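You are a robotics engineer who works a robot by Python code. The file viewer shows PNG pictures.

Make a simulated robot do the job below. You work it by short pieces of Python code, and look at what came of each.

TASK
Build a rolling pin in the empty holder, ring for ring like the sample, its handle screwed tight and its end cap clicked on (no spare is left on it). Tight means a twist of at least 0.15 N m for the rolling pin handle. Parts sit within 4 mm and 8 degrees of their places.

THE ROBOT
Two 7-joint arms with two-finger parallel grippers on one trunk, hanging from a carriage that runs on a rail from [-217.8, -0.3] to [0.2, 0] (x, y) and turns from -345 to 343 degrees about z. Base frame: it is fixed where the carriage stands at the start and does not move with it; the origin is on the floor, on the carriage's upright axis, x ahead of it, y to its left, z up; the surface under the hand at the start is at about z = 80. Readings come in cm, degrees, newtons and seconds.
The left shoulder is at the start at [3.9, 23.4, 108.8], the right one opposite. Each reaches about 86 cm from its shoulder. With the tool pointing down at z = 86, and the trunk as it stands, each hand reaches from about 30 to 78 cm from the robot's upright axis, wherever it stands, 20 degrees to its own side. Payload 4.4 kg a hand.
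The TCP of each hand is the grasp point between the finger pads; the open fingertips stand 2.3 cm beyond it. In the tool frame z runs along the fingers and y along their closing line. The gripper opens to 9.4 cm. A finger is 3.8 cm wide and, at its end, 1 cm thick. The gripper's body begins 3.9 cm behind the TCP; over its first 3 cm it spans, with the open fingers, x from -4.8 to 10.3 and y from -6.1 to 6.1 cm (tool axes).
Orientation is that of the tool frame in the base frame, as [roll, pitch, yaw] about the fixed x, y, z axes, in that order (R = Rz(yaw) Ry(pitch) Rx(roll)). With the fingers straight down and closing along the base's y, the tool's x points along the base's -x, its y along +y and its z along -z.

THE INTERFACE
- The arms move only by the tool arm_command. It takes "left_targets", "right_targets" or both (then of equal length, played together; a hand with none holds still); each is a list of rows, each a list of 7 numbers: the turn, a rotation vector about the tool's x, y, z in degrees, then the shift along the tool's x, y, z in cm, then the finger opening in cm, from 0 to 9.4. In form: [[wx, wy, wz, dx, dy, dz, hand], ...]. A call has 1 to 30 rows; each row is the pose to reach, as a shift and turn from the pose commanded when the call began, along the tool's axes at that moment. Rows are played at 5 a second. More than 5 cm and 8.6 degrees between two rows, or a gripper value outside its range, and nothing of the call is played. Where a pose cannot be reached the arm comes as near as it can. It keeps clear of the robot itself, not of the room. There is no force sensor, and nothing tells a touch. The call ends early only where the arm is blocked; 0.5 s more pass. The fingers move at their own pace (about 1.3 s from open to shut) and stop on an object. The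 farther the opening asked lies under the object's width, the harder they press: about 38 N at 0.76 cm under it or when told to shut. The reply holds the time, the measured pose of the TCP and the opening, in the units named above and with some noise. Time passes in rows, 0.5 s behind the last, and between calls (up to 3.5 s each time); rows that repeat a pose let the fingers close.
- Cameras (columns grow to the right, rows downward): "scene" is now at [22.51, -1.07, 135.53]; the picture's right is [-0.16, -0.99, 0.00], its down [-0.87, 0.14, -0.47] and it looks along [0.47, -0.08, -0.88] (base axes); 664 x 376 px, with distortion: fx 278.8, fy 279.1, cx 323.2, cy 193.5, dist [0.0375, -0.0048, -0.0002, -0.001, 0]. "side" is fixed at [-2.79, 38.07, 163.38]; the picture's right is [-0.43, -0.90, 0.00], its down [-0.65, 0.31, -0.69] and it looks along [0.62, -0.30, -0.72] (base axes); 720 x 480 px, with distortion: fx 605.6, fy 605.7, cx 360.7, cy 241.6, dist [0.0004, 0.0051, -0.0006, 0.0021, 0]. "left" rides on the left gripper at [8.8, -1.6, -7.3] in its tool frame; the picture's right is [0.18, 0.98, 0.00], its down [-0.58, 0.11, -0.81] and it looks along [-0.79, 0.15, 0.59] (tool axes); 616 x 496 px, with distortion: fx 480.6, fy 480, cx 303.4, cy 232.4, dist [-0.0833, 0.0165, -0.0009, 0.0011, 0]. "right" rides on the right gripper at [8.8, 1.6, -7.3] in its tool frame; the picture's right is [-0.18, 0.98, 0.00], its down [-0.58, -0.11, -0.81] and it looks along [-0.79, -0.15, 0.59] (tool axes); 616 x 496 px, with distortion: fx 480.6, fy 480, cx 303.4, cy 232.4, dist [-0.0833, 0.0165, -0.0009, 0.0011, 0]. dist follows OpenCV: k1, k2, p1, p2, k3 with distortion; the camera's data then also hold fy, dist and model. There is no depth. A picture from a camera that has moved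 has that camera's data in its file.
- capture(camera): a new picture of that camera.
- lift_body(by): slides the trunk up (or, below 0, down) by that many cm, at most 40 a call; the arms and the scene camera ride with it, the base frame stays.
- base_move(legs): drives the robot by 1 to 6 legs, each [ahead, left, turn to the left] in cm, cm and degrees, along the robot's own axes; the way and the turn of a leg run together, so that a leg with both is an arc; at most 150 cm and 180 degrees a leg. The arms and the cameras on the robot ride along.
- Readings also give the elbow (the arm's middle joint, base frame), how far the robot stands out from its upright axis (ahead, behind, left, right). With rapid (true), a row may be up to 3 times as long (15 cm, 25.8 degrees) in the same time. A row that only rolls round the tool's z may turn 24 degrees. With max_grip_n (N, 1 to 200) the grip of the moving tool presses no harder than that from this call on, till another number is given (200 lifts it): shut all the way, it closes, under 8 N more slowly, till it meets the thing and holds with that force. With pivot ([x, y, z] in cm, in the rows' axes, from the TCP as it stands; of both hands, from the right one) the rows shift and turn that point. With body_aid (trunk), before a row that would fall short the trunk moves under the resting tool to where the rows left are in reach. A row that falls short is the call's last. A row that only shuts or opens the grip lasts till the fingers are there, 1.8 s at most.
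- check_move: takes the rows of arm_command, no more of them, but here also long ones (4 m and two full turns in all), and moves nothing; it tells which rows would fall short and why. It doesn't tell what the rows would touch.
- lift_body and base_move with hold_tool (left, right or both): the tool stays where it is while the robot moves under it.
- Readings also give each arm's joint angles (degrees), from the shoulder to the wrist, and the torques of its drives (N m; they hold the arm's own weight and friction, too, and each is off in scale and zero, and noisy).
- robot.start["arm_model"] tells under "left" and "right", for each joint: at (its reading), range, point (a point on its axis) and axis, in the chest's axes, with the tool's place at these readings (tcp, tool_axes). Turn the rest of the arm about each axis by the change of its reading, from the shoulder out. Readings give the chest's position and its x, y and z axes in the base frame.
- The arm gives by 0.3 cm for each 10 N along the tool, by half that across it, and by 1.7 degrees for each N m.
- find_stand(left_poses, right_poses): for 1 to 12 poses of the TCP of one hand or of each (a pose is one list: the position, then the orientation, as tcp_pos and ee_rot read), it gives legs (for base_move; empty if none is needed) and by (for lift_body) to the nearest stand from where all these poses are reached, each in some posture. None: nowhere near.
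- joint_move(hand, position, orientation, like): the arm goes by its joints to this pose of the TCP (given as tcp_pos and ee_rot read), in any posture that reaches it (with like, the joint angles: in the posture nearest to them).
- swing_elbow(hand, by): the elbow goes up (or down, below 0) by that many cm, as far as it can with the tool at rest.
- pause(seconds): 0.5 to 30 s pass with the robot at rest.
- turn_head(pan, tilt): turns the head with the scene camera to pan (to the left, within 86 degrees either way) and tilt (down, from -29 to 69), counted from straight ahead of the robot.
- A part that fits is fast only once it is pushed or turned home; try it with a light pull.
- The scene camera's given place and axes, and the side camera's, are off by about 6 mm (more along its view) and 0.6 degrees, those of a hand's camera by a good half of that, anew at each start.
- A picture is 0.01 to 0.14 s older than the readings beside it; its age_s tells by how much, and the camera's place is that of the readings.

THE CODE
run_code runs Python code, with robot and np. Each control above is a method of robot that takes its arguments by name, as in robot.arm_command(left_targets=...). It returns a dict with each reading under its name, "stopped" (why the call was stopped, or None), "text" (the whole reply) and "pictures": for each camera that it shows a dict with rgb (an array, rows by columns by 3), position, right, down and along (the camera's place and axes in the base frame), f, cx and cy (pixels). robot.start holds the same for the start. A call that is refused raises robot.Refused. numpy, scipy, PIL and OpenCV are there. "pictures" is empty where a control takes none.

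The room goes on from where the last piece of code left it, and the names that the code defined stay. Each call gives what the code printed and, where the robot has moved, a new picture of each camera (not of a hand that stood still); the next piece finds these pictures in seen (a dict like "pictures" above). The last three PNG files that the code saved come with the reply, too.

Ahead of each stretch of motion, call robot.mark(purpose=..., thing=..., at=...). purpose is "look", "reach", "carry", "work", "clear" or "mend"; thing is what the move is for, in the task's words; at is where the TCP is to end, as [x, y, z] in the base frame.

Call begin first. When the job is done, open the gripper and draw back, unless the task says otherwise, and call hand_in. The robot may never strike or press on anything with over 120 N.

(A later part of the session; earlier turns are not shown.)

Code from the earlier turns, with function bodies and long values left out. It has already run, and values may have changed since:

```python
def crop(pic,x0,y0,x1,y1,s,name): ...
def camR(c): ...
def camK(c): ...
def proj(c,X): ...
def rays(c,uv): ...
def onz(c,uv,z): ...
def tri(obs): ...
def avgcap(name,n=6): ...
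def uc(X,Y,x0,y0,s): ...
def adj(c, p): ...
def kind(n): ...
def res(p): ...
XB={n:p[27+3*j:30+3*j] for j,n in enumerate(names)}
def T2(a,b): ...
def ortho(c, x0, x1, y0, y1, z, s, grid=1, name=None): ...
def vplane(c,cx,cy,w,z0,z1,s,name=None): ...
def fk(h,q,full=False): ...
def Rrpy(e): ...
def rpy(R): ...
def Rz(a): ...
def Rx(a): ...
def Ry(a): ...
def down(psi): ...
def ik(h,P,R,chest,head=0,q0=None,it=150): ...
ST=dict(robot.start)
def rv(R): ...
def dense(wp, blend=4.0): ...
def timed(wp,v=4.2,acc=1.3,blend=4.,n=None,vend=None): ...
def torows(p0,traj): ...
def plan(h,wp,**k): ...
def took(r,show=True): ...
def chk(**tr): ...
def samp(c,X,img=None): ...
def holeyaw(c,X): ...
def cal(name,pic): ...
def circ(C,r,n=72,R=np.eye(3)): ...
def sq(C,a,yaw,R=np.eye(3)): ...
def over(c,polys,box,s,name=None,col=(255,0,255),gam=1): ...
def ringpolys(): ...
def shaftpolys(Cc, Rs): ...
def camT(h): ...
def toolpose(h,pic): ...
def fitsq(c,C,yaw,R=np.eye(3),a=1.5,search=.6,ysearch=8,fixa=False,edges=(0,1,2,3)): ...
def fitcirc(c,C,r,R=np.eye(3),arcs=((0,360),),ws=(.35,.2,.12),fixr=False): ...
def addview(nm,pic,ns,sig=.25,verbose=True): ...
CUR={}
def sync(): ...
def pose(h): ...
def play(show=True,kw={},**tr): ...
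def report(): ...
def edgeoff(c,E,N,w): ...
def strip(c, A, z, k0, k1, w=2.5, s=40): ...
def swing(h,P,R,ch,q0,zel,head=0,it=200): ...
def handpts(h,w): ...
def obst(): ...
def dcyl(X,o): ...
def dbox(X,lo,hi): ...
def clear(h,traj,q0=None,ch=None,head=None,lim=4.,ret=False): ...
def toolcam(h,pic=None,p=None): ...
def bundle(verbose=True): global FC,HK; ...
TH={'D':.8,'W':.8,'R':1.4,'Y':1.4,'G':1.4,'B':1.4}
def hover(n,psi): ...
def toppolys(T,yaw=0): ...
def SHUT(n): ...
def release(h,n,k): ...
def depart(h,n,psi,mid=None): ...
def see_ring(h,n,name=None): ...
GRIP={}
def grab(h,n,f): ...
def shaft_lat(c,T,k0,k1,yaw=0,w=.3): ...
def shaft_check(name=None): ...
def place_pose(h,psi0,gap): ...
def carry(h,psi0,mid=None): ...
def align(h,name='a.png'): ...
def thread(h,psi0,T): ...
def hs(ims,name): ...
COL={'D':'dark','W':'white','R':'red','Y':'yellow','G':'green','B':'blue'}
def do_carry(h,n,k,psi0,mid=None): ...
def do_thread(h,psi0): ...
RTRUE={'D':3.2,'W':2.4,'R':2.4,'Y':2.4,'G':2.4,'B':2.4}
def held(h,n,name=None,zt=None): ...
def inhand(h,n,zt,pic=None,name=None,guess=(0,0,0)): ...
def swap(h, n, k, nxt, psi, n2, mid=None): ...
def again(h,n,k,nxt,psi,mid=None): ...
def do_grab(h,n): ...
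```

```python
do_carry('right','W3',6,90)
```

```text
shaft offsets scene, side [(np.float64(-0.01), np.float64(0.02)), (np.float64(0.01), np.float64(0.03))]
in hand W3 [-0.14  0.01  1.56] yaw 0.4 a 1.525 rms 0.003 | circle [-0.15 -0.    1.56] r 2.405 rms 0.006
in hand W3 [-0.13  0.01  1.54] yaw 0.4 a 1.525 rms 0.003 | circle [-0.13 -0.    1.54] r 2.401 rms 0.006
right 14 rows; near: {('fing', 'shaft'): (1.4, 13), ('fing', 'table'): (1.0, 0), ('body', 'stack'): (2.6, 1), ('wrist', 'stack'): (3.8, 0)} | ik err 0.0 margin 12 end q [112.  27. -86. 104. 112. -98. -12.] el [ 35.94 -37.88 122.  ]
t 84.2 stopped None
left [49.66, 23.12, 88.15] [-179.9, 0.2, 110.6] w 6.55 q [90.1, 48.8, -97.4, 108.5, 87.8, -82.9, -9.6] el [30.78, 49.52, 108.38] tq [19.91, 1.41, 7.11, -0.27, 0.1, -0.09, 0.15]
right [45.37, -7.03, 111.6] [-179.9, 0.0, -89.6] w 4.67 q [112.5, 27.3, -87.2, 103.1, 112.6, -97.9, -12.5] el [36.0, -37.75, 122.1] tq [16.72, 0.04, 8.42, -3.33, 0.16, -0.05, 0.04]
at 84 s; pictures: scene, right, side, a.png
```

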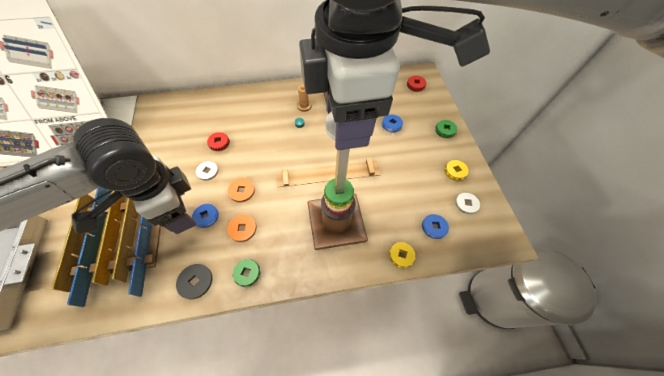

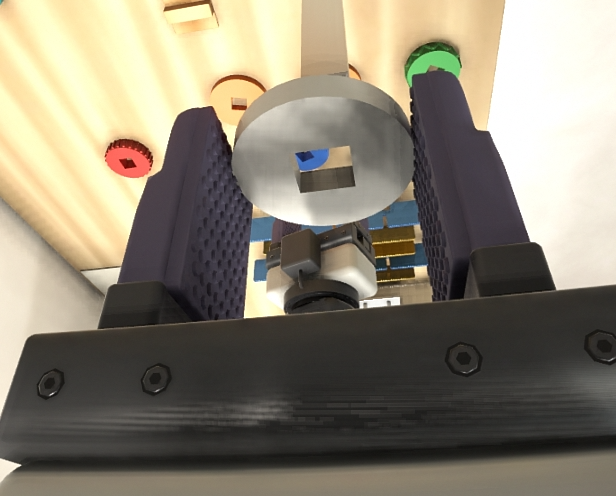

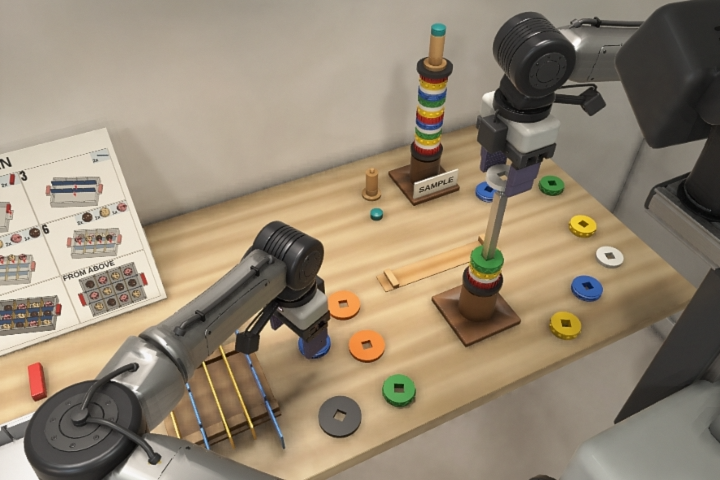

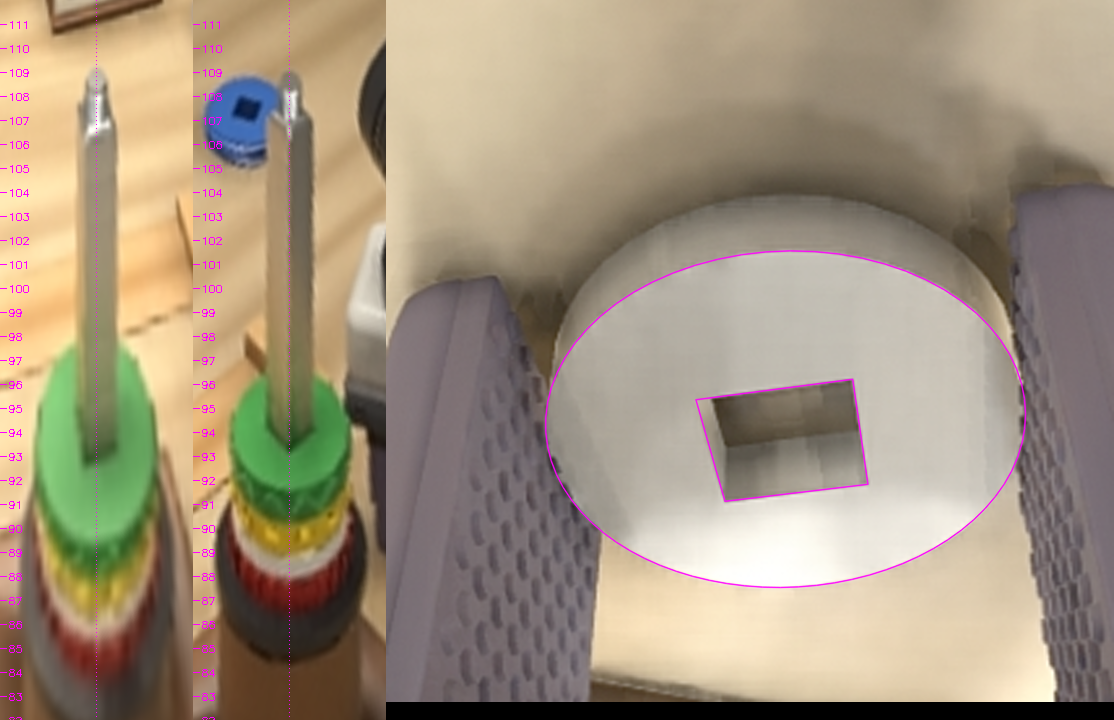

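```python
if do_thread('right',90): swap('right','W3',6,'Y2',61,'B1')
```

```text
tracking off [0.12 0.1  0.04] [-0.07 -0.08  0.08]
slip in hand [-0. -0.  0.] 0.0
shaft lateral -0.080, width diff -0.015 n [ 0.99 -0.11  0.  ] tip [ 45.16  -6.95 108.6 ]
hole at [ 45.36  -6.86 110.14] correction [-0.2  -0.09  0.  ] gap 0.74
threaded: off [ 0.02 -0.1  -0.11] slip [0. 0. 0.] -0.006 w 4.67 tq [17.01, 1.73, 8.79, -2.28, 0.07, -0.08, 0.11]
ok True
ring B1 [51.01 20.33 81.43] moved [ 0.09 -0.02] yaw 20.8 a 1.536 rms 0.003
right 13 rows; near: {('fing', 'shaft'): (1.9, 2), ('body', 'shaft'): (2.1, 0)} | ik err 0.0 margin 6 end q [  94.   56. -104.  138.   83.  -81.   22.] el [ 27.43 -52.54 109.47]
left 9 rows; near: {('fing', 'rack'): (3.1, 0), ('fing', 'table'): (0.3, 8), ('body', 'rack'): (3.0, 8), ('cam', 'rack'): (3.6, 8)} | ik err 0.0 margin 32 end q [  85.   43. -100.  104.   83.  -78.   -8.] el [ 33.15  46.82 105.71]
t 90.8 stopped None
left [50.97, 20.48, 82.34] [179.7, -0.2, 111.1] w 5.03 q [84.4, 43.3, -99.1, 103.9, 82.6, -78.6, -7.2] el [33.12, 46.85, 105.33] tq [20.77, 1.65, 6.67, 0.08, -0.04, -0.12, 0.17]
right [34.4, -20.96, 88.17] [179.7, 0.5, -119.0] w 6.48 q [93.6, 55.6, -103.8, 138.6, 83.3, -80.9, 22.2] el [27.32, -52.57, 109.64] tq [12.4, 0.53, 7.09, 0.43, 0.32, -0.05, 0.07]
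at 91 s; pictures: scene, right, left, side, a.png
```

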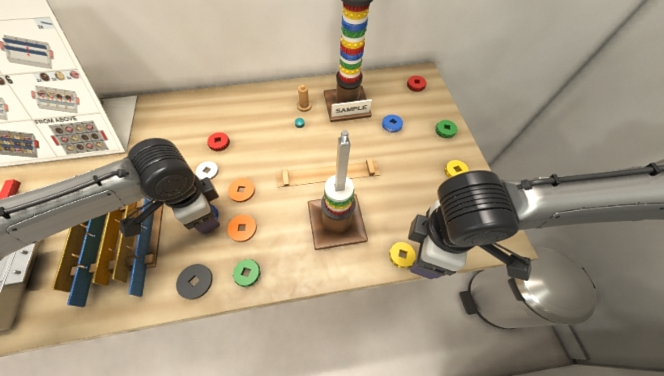

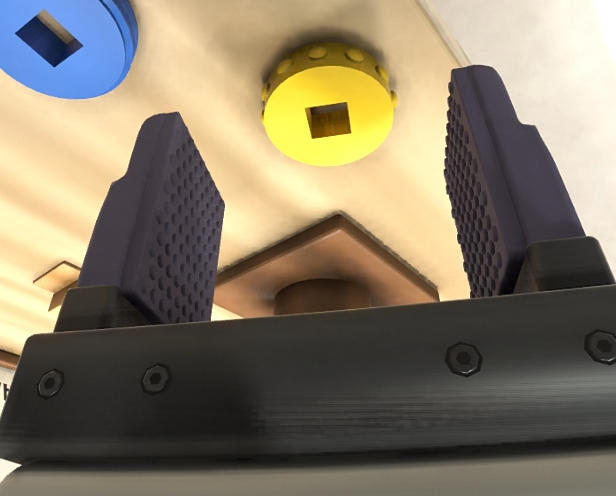

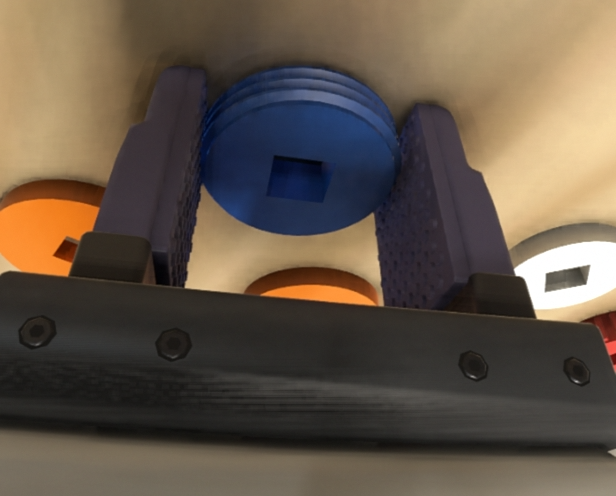

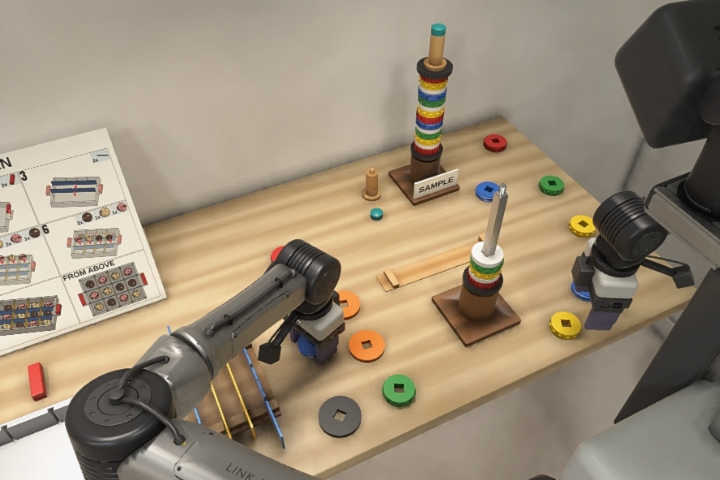

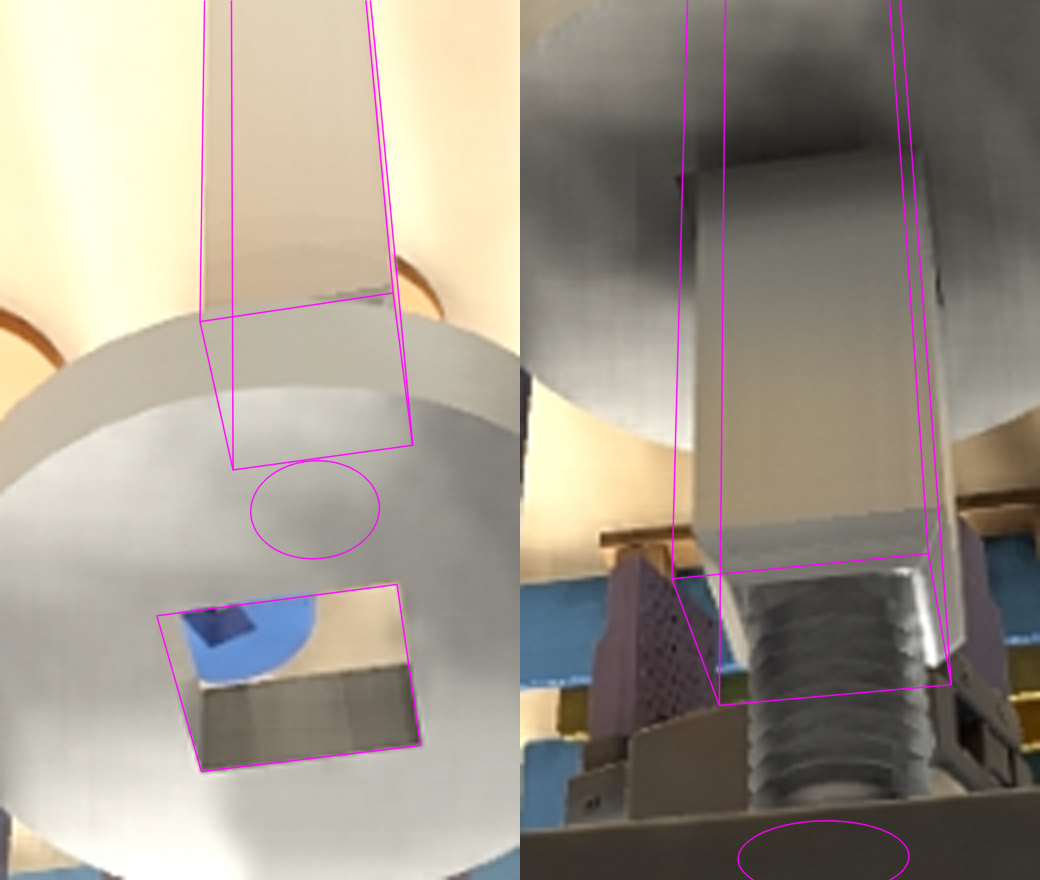

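```python
def held(h,n,name=None,zt=None):
    pic=avgcap(h,3); P,R=toolpose(h,pic)
    if zt is None: CUR[h]=(P,R); zt=P[2]-80.0-TH[n[0]]-.02
    f,g,im=inhand(h,n,zt,pic,name)
    if n[0]!='B':
        cz=toolcam(h)['position'][2]; z2=cz+(zt-cz)*RTRUE[n[0]]/g['r']; z2=zt+np.clip(.75*(z2-zt),-.15,.15)
        f,g,im=inhand(h,n,z2,pic,name)
    GRIP[h]=dict(n=n,C=(f['C']+g['C'])/2 if n[0]!='B' else f['C'],yaw=f['yaw'],g=g,f=f)
    return im
do_carry('left','B1',7,-90)
```

```text
shaft offsets scene, side [(np.float64(0.02), np.float64(0.01)), (np.float64(0.01), np.float64(0.02))]
in hand B1 [ 0.01 -0.01  0.9 ] yaw 0.4 a 1.525 rms 0.003 | circle [ 0.06 -0.01  0.9 ] r 2.467 rms 0.013
left 15 rows; near: {('fing', 'shaft'): (1.5, 14), ('fing', 'table'): (1.0, 0), ('body', 'rack'): (3.5, 0)} | ik err 0.0 margin 14 end q [110.   6. -83.  88. 109. -99.  -5.] el [ 39.08  24.58 121.65]
t 94.3 stopped None
left [45.0, -7.03, 111.55] [179.9, 0.1, 90.3] w 5.03 q [109.9, 6.5, -83.7, 88.5, 109.6, -98.7, -5.2] el [38.98, 24.89, 121.82] tq [21.17, 3.49, 6.1, -3.56, -0.08, 0.05, 0.09]
right [34.41, -20.95, 88.22] [179.7, 0.5, -119.0] w 6.48 q [93.7, 55.6, -103.7, 138.6, 83.6, -81.0, 22.2] el [27.32, -52.57, 109.64] tq [12.02, 0.85, 6.86, 0.18, 0.24, -0.02, 0.09]
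at 94 s; pictures: scene, left, side, a.png
```

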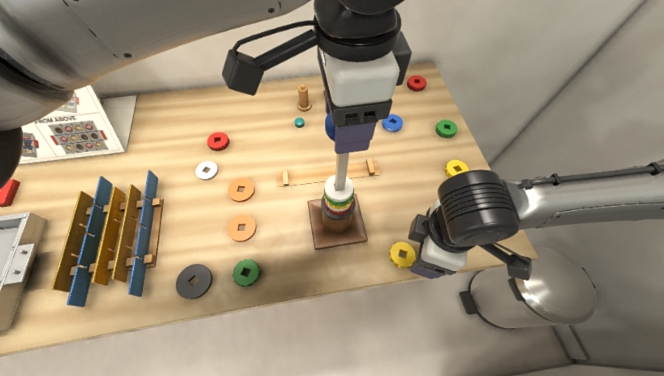

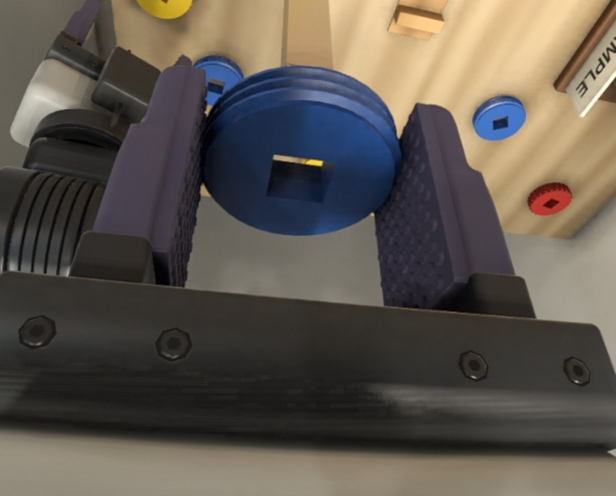

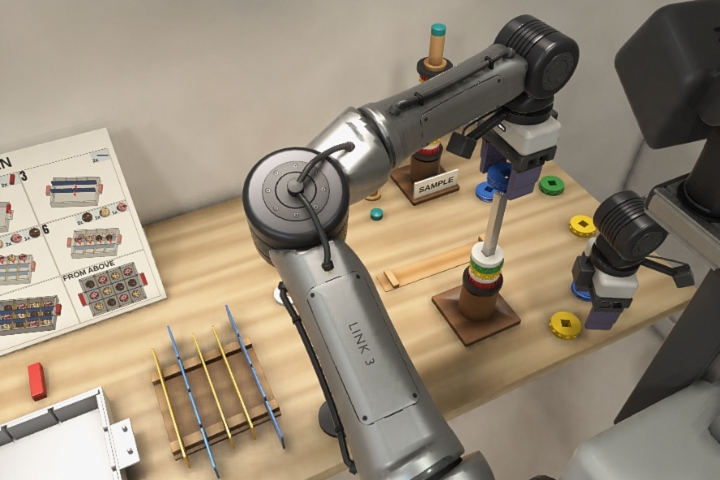

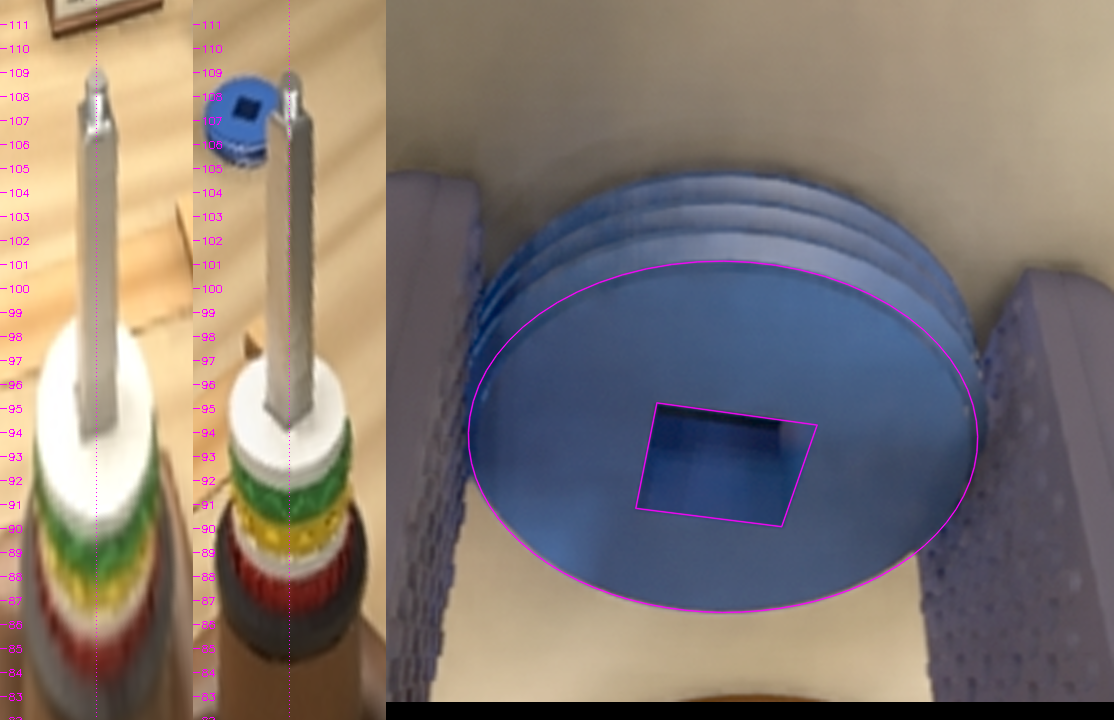

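```python
if do_thread('left',-90):
    r=chk(left=[(np.r_[hover('R1',-90)[0][:2],112.],down(-90),6.5),(hover('R1',-90)[0],down(-90),6.5),(np.r_[XB['R1'][:2],82.5],down(-90),6.5)])
    if 'every row' in r['text']: again('left','B1',7,'R1',-90)
```

```text
tracking off [-0.18  0.06 -0.03] [ 0.1  -0.2  -0.08]
slip in hand [-0.02  0.02  0.  ] -0.012
shaft lateral -0.019, width diff 0.028 n [-0.98 -0.19  0.  ] tip [ 45.27  -6.92 108.62]
hole at [ 45.08  -6.86 110.69] correction [ 0.19 -0.06  0.  ] gap 0.67
threaded: off [0.01 0.04 0.01] slip [-0.01  0.02  0.  ] -0.029 w 5.03 tq [21.61, 2.51, 6.66, -2.85, 0.0, 0.03, 0.14]
ok True
every row is in reach
left 16 rows; near: {('fing', 'shaft'): (1.9, 2), ('body', 'shaft'): (2.3, 0)} | ik err 0.0 margin 13 end q [ 87.  19. -94.  45.  91. -85. -64.] el [ 40.23  32.53 106.96]
t 101.0 stopped None
left [70.29, 20.8, 87.88] [180.0, 0.2, 90.3] w 6.51 q [87.0, 19.8, -92.6, 47.3, 90.5, -85.4, -62.2] el [40.08, 33.16, 106.69] tq [27.82, 1.25, 4.78, -1.31, 0.05, 0.06, 0.06]
right [34.41, -20.88, 88.17] [179.7, 0.5, -119.0] w 6.48 q [93.6, 55.6, -103.7, 138.6, 83.4, -80.9, 22.2] el [27.58, -52.69, 109.55] tq [11.94, 0.33, 7.13, 0.29, 0.24, 0.0, 0.07]
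at 101 s; pictures: scene, left, side, a.png
```

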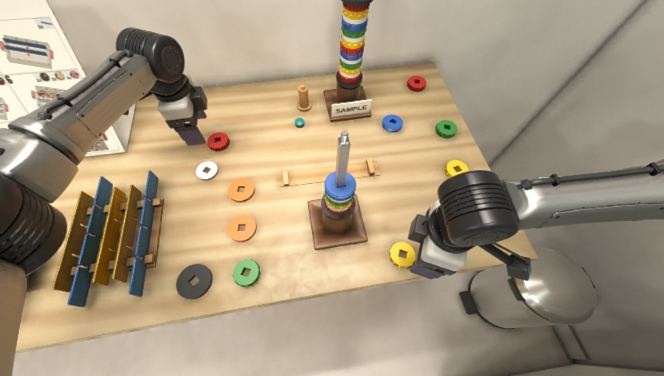

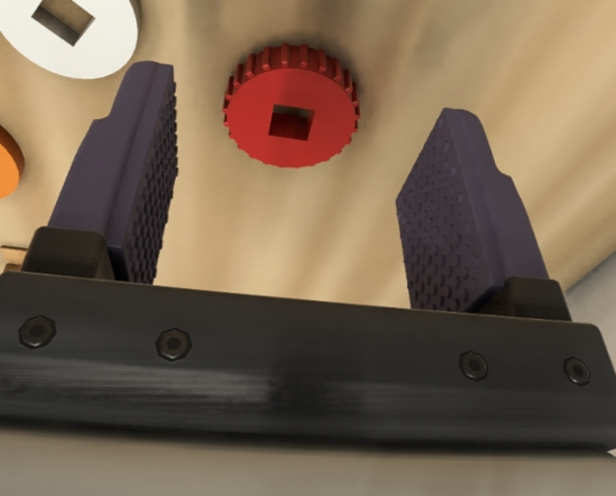

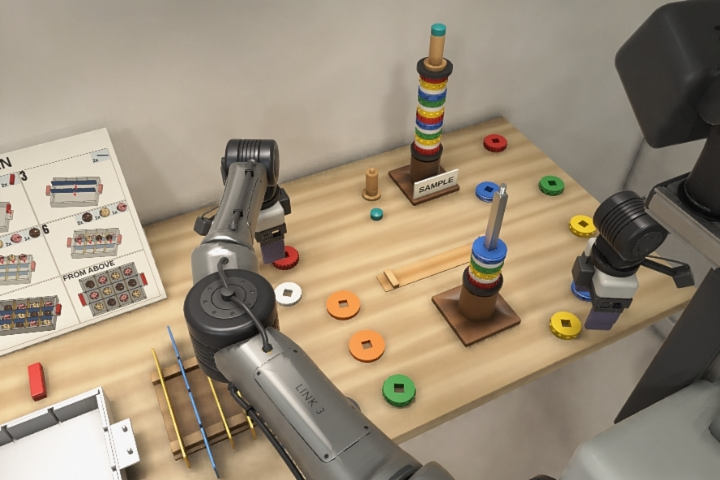

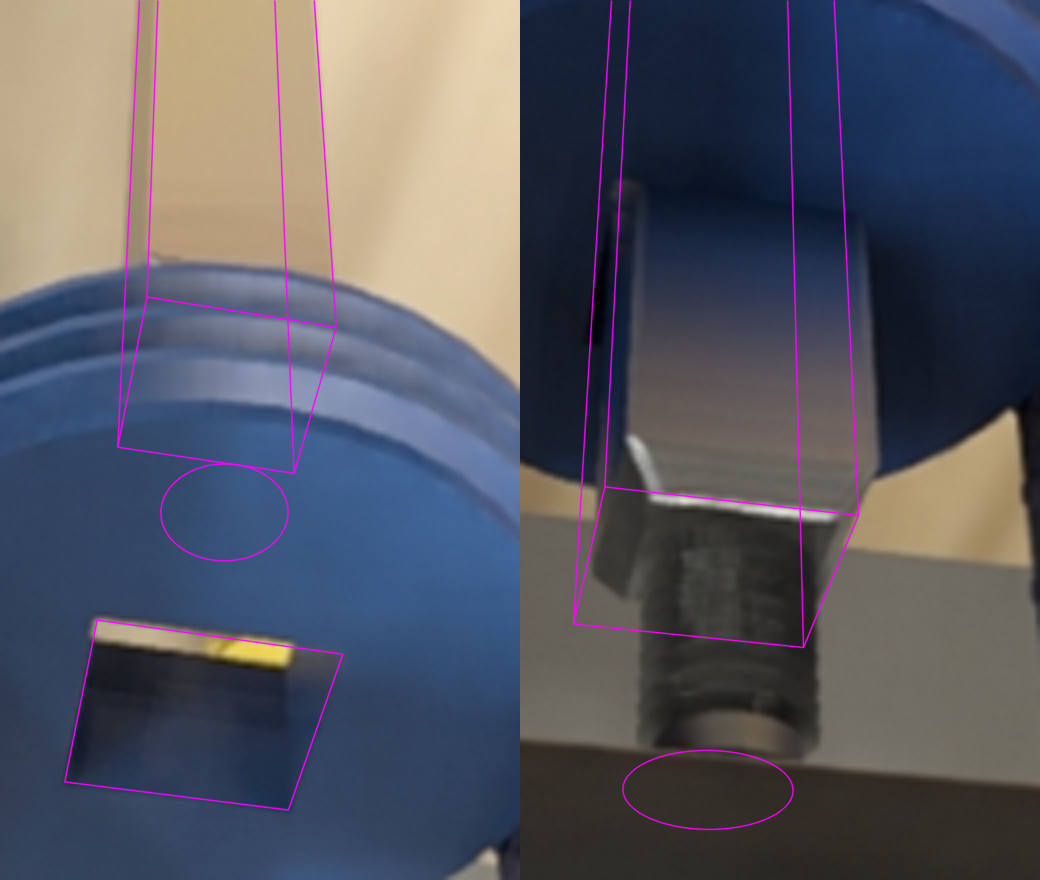

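```python
do_grab('left','R1')
assert 4.85<ST['left_width']<5.15
do_carry('left','R1',8,-90)
```

```text
ring R1 [70.52 17.9  81.43] moved [-0.14  0.02] yaw -0.1 a 1.523 rms 0.004
left 8 rows; near: {('fing', 'table'): (0.3, 7)} | ik err 0.0 margin 30 end q [ 83.  15. -94.  42.  89. -81. -63.] el [ 40.55  29.95 103.87]
t 103.8 stopped None
left [70.41, 17.82, 82.61] [-180.0, 0.0, 89.7] w 5.03 q [83.1, 14.7, -94.9, 42.2, 90.4, -80.6, -62.5] el [40.71, 29.69, 103.91] tq [28.14, 0.97, 3.94, -1.18, 0.05, -0.05, 0.07]
right [34.4, -20.88, 88.16] [179.7, 0.5, -119.0] w 6.48 q [93.5, 55.6, -103.8, 138.6, 83.3, -80.9, 22.2] el [27.51, -52.64, 109.53] tq [12.23, 0.1, 7.05, 0.19, 0.24, -0.01, 0.09]
shaft offsets scene, side [(np.float64(-0.0), np.float64(0.01)), (np.float64(0.02), np.float64(0.01))]
in hand R1 [ 0.24 -0.01  1.21] yaw 0.3 a 1.525 rms 0.002 | circle [0.24 0.01 1.21] r 2.423 rms 0.025
in hand R1 [ 0.3  -0.01  1.15] yaw 0.3 a 1.525 rms 0.002 | circle [ 0.3  -0.    1.15] r 2.405 rms 0.026
left 16 rows; near: {('fing', 'shaft'): (1.6, 15), ('fing', 'table'): (1.3, 0)} | ik err 0.0 margin 13 end q [110.   6. -83.  88. 110. -99.  -5.] el [ 39.2   24.3  121.81]
t 107.3 stopped None
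left [45.31, -7.28, 111.76] [-180.0, 0.0, 90.1] w 5.03 q [109.4, 5.9, -82.9, 87.4, 109.1, -99.5, -5.4] el [39.24, 24.23, 121.79] tq [21.74, 3.73, 6.81, -2.85, -0.01, -0.03, 0.15]
right [34.4, -20.89, 88.16] [179.7, 0.5, -119.0] w 6.48 q [93.8, 55.6, -103.9, 138.6, 83.4, -80.8, 22.2] el [27.51, -52.64, 109.53] tq [12.24, -0.09, 7.1, 0.29, 0.26, -0.02, 0.1]
at 107 s; pictures: scene, left, side, a.png
```

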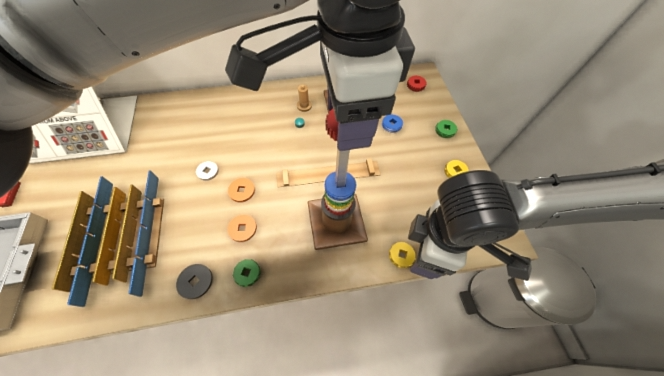

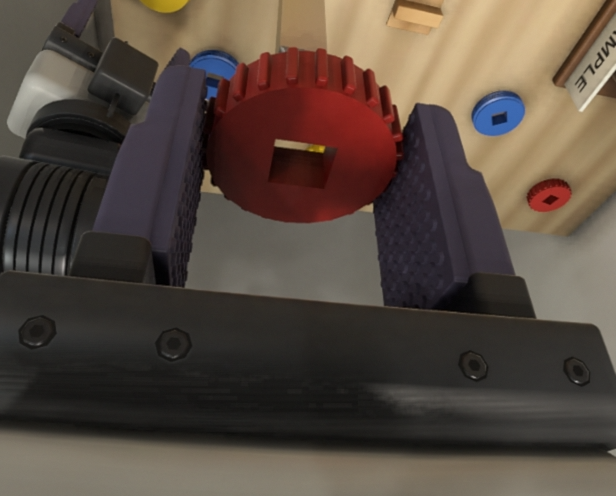

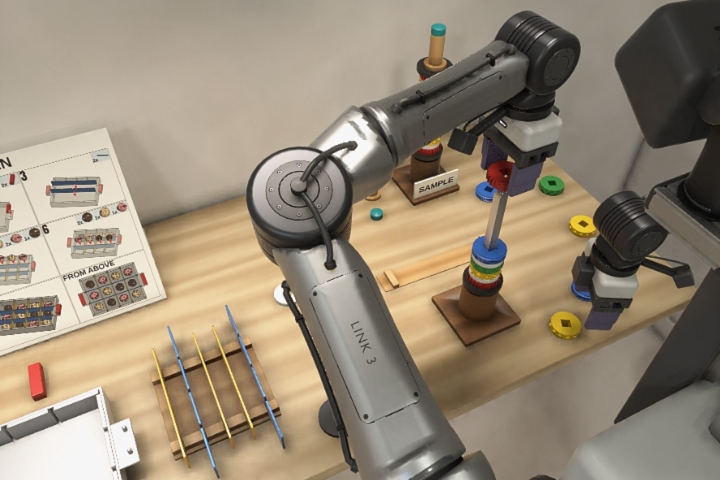

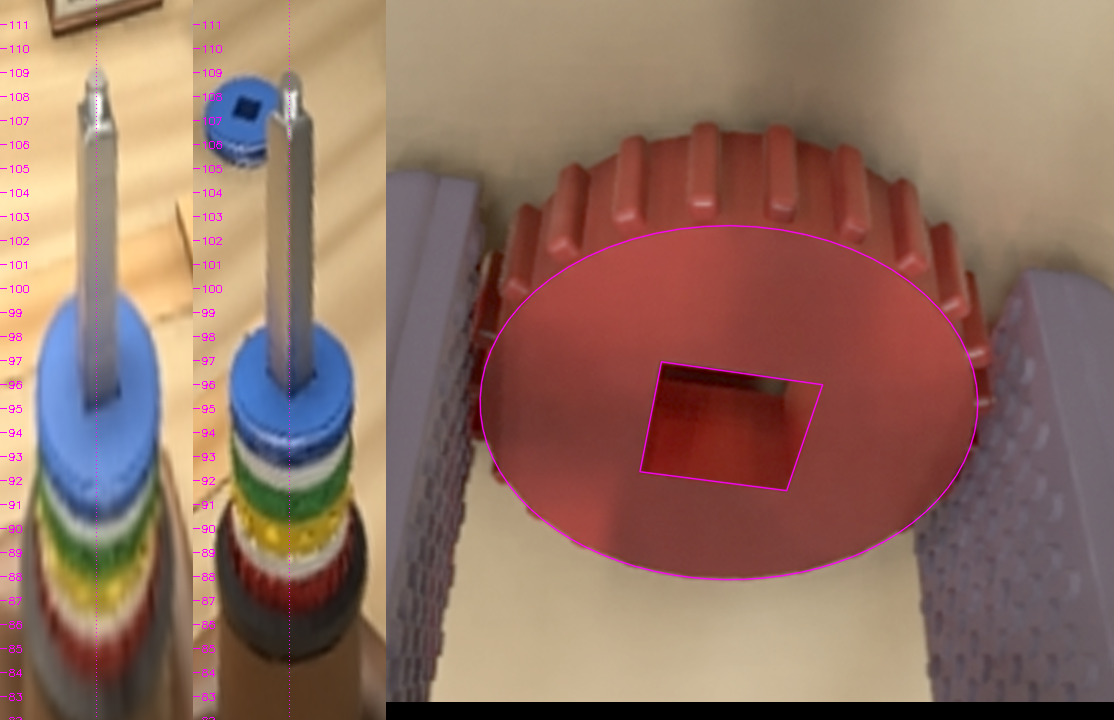

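```python
if do_thread('left',-90): swap('left','R1',8,'G1',-117.3,'Y2')
```

```text
tracking off [ 0.12 -0.04 -0.07] [ 0.06 -0.03 -0.07]
slip in hand [-0.01 -0.01  0.  ] -0.002
shaft lateral -0.032, width diff 0.031 n [-0.99 -0.17  0.  ] tip [ 45.28  -6.91 108.62]
hole at [ 45.37  -6.95 110.65] correction [-0.09  0.04  0.  ] gap 0.63
threaded: off [-0.02  0.12  0.01] slip [0.09 0.01 0.  ] 0.061 w 5.03 tq [21.37, 3.36, 6.51, -3.17, -0.03, 0.07, 0.21]
ok True
ring Y2 [ 35.72 -18.66  81.43] moved [-0.16 -0.25] yaw -28.9 a 1.511 rms 0.006
left 13 rows; near: {('fing', 'shaft'): (2.2, 2), ('body', 'shaft'): (2.3, 0)} | ik err 0.0 margin 14 end q [ 85.  43. -94. 129.  83. -87. -32.] el [ 33.16  46.91 106.44]
right 8 rows; near: {('fing', 'table'): (0.3, 7)} | ik err 0.0 margin 6 end q [  87.   49. -107.  133.   75.  -77.   25.] el [ 30.53 -49.93 106.77]
t 113.8 stopped None
left [38.8, 14.68, 87.8] [179.7, 0.3, 63.0] w 6.55 q [85.0, 43.4, -93.5, 128.7, 82.8, -86.5, -31.4] el [33.02, 46.86, 106.21] tq [18.58, 0.62, 5.77, -0.26, 0.1, -0.19, 0.25]
right [35.54, -18.59, 82.67] [-179.7, 0.1, -119.0] w 5.03 q [87.7, 49.2, -107.8, 133.7, 74.8, -77.1, 25.5] el [30.31, -49.94, 107.17] tq [13.23, 0.97, 7.15, 0.92, 0.28, -0.05, 0.1]
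at 114 s; pictures: scene, right, left, side, a.png
```

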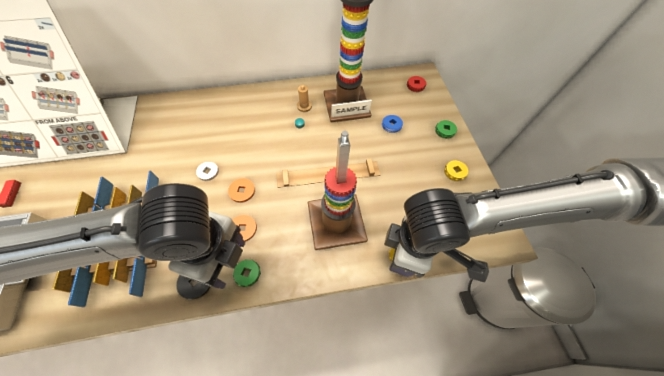

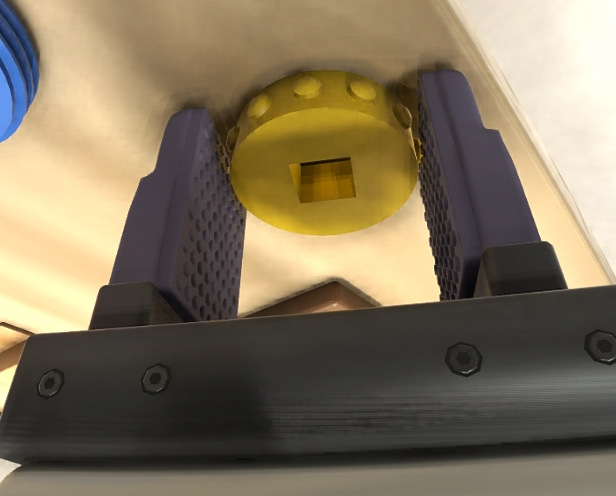

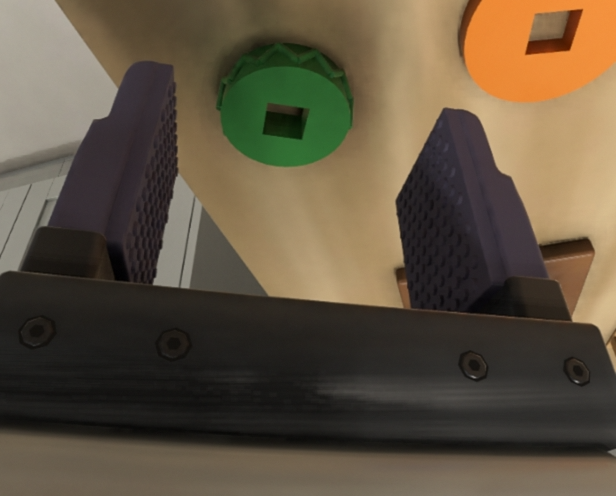

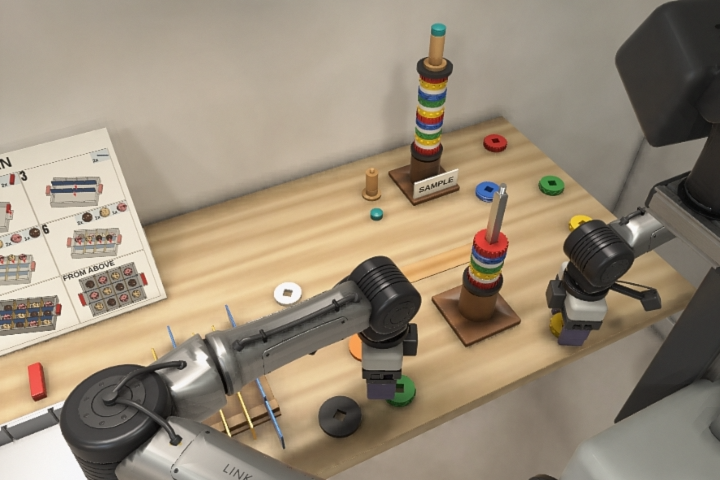

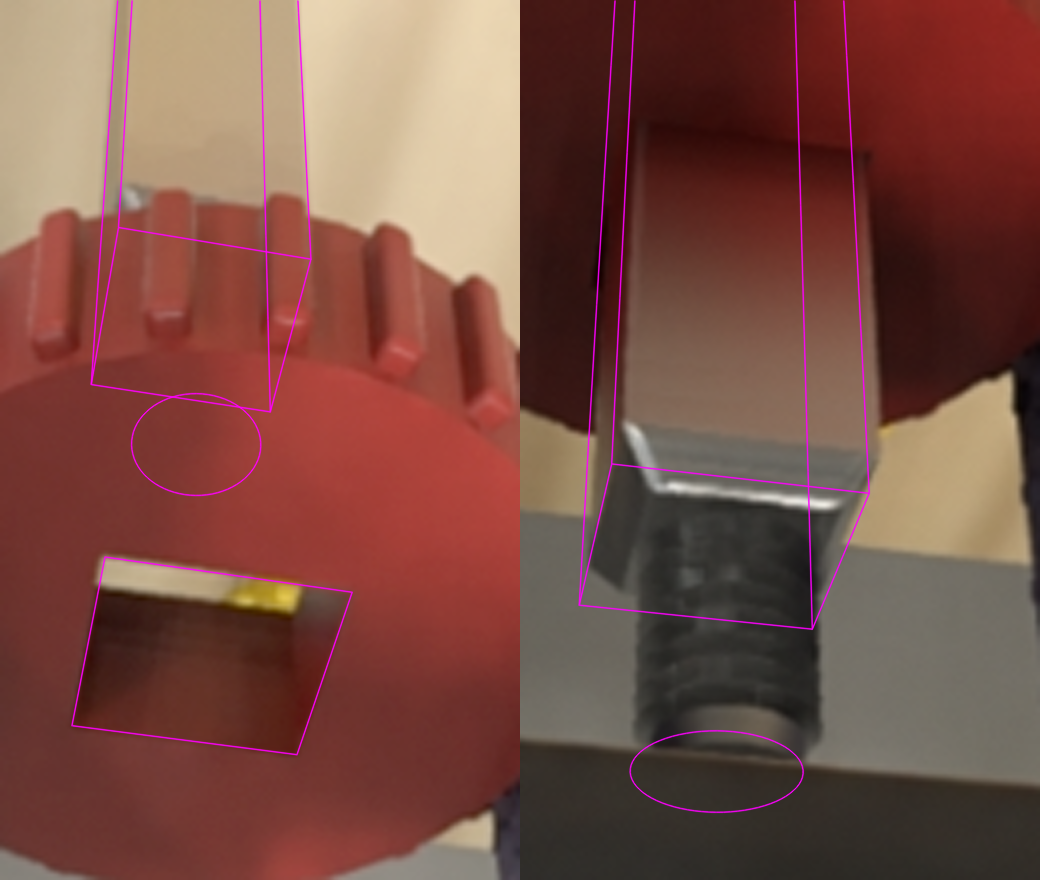

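```python
do_carry('right','Y2',9,90)
```

```text
shaft offsets scene, side [(np.float64(-0.0), np.float64(0.01)), (np.float64(0.01), np.float64(0.02))]
in hand Y2 [-0.12  0.01  1.13] yaw 1.7 a 1.525 rms 0.012 | circle [-0.09  0.01  1.13] r 2.380 rms 0.014
in hand Y2 [-0.17  0.    1.18] yaw 1.7 a 1.525 rms 0.012 | circle [-0.15  0.    1.18] r 2.395 rms 0.014
right 14 rows; near: {('fing', 'shaft'): (1.6, 13), ('fing', 'table'): (1.2, 0)} | ik err 0.0 margin 8 end q [113.  27. -87. 104. 113. -98. -13.] el [ 35.92 -37.94 122.37]
t 117.1 stopped None
left [38.81, 14.66, 87.82] [179.8, 0.3, 63.0] w 6.55 q [86.1, 43.4, -94.5, 128.7, 83.2, -85.8, -31.3] el [33.22, 46.88, 106.51] tq [17.71, 2.17, 5.75, -0.33, 0.02, -0.16, 0.09]
right [45.56, -7.17, 111.78] [-179.8, 0.1, -88.4] w 5.03 q [112.3, 27.3, -86.7, 102.8, 112.5, -98.4, -13.8] el [35.53, -37.76, 121.91] tq [16.79, 1.23, 8.35, -3.08, 0.09, 0.04, 0.18]
at 117 s; pictures: scene, right, side, a.png
```

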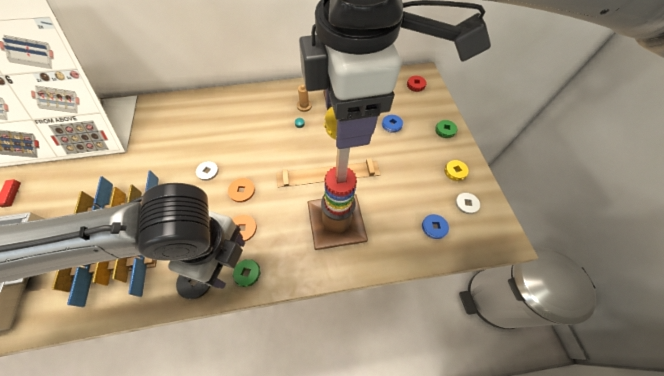

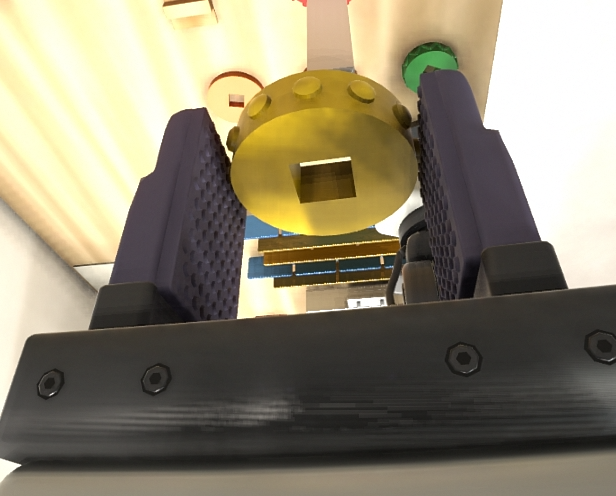

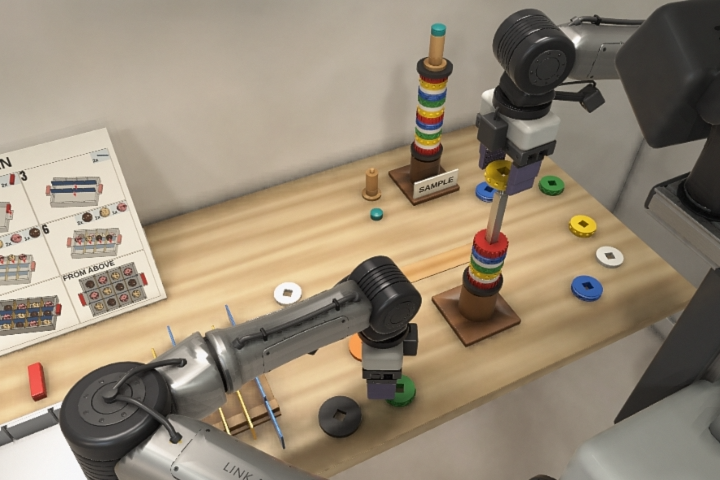

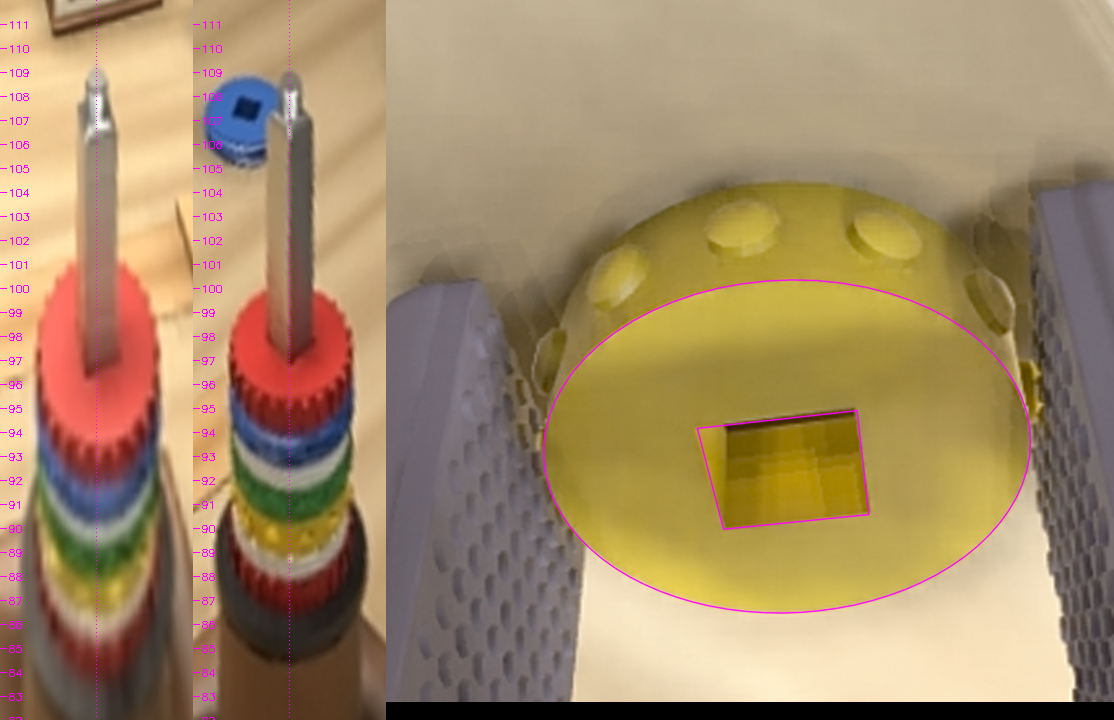

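```python
GRIP['right']['yaw']=.4
if do_thread('right',90): again('right','Y2',9,'W4',72.5)
```

```text
tracking off [ 0.32  0.1  -0.04] [ 0.03  0.   -0.13]
slip in hand [-0.   -0.01  0.  ] 0.001
shaft lateral -0.064, width diff 0.001 n [ 1.   -0.07  0.  ] tip [ 45.18  -6.96 108.6 ]
hole at [ 45.56  -6.86 110.66] correction [-0.38 -0.09  0.  ] gap 0.66
threaded: off [ 0.04 -0.07 -0.04] slip [-0.  0.  0.] -0.0 w 5.03 tq [17.22, -0.16, 8.8, -2.48, 0.17, -0.04, 0.17]
ok True
right 15 rows; near: {('fing', 'shaft'): (2.3, 1), ('body', 'shaft'): (2.2, 0)} | ik err 0.0 margin 13 end q [ 91.  73. -99. 115.  87. -83. -30.] el [ 18.04 -58.32 108.57]
t 123.8 stopped None
left [38.76, 14.69, 87.84] [179.8, 0.3, 63.0] w 6.55 q [85.9, 43.3, -94.6, 128.6, 83.0, -85.6, -31.3] el [33.06, 46.8, 106.4] tq [18.06, 1.3, 6.11, 0.32, 0.04, -0.09, 0.11]
right [43.77, -38.75, 88.27] [179.9, 0.0, -107.2] w 6.21 q [91.5, 72.8, -99.6, 115.3, 87.0, -82.6, -30.2] el [17.83, -58.23, 109.07] tq [11.51, 0.92, 8.7, -0.02, 0.08, -0.02, 0.17]
at 124 s; pictures: scene, right, side, a.png
```

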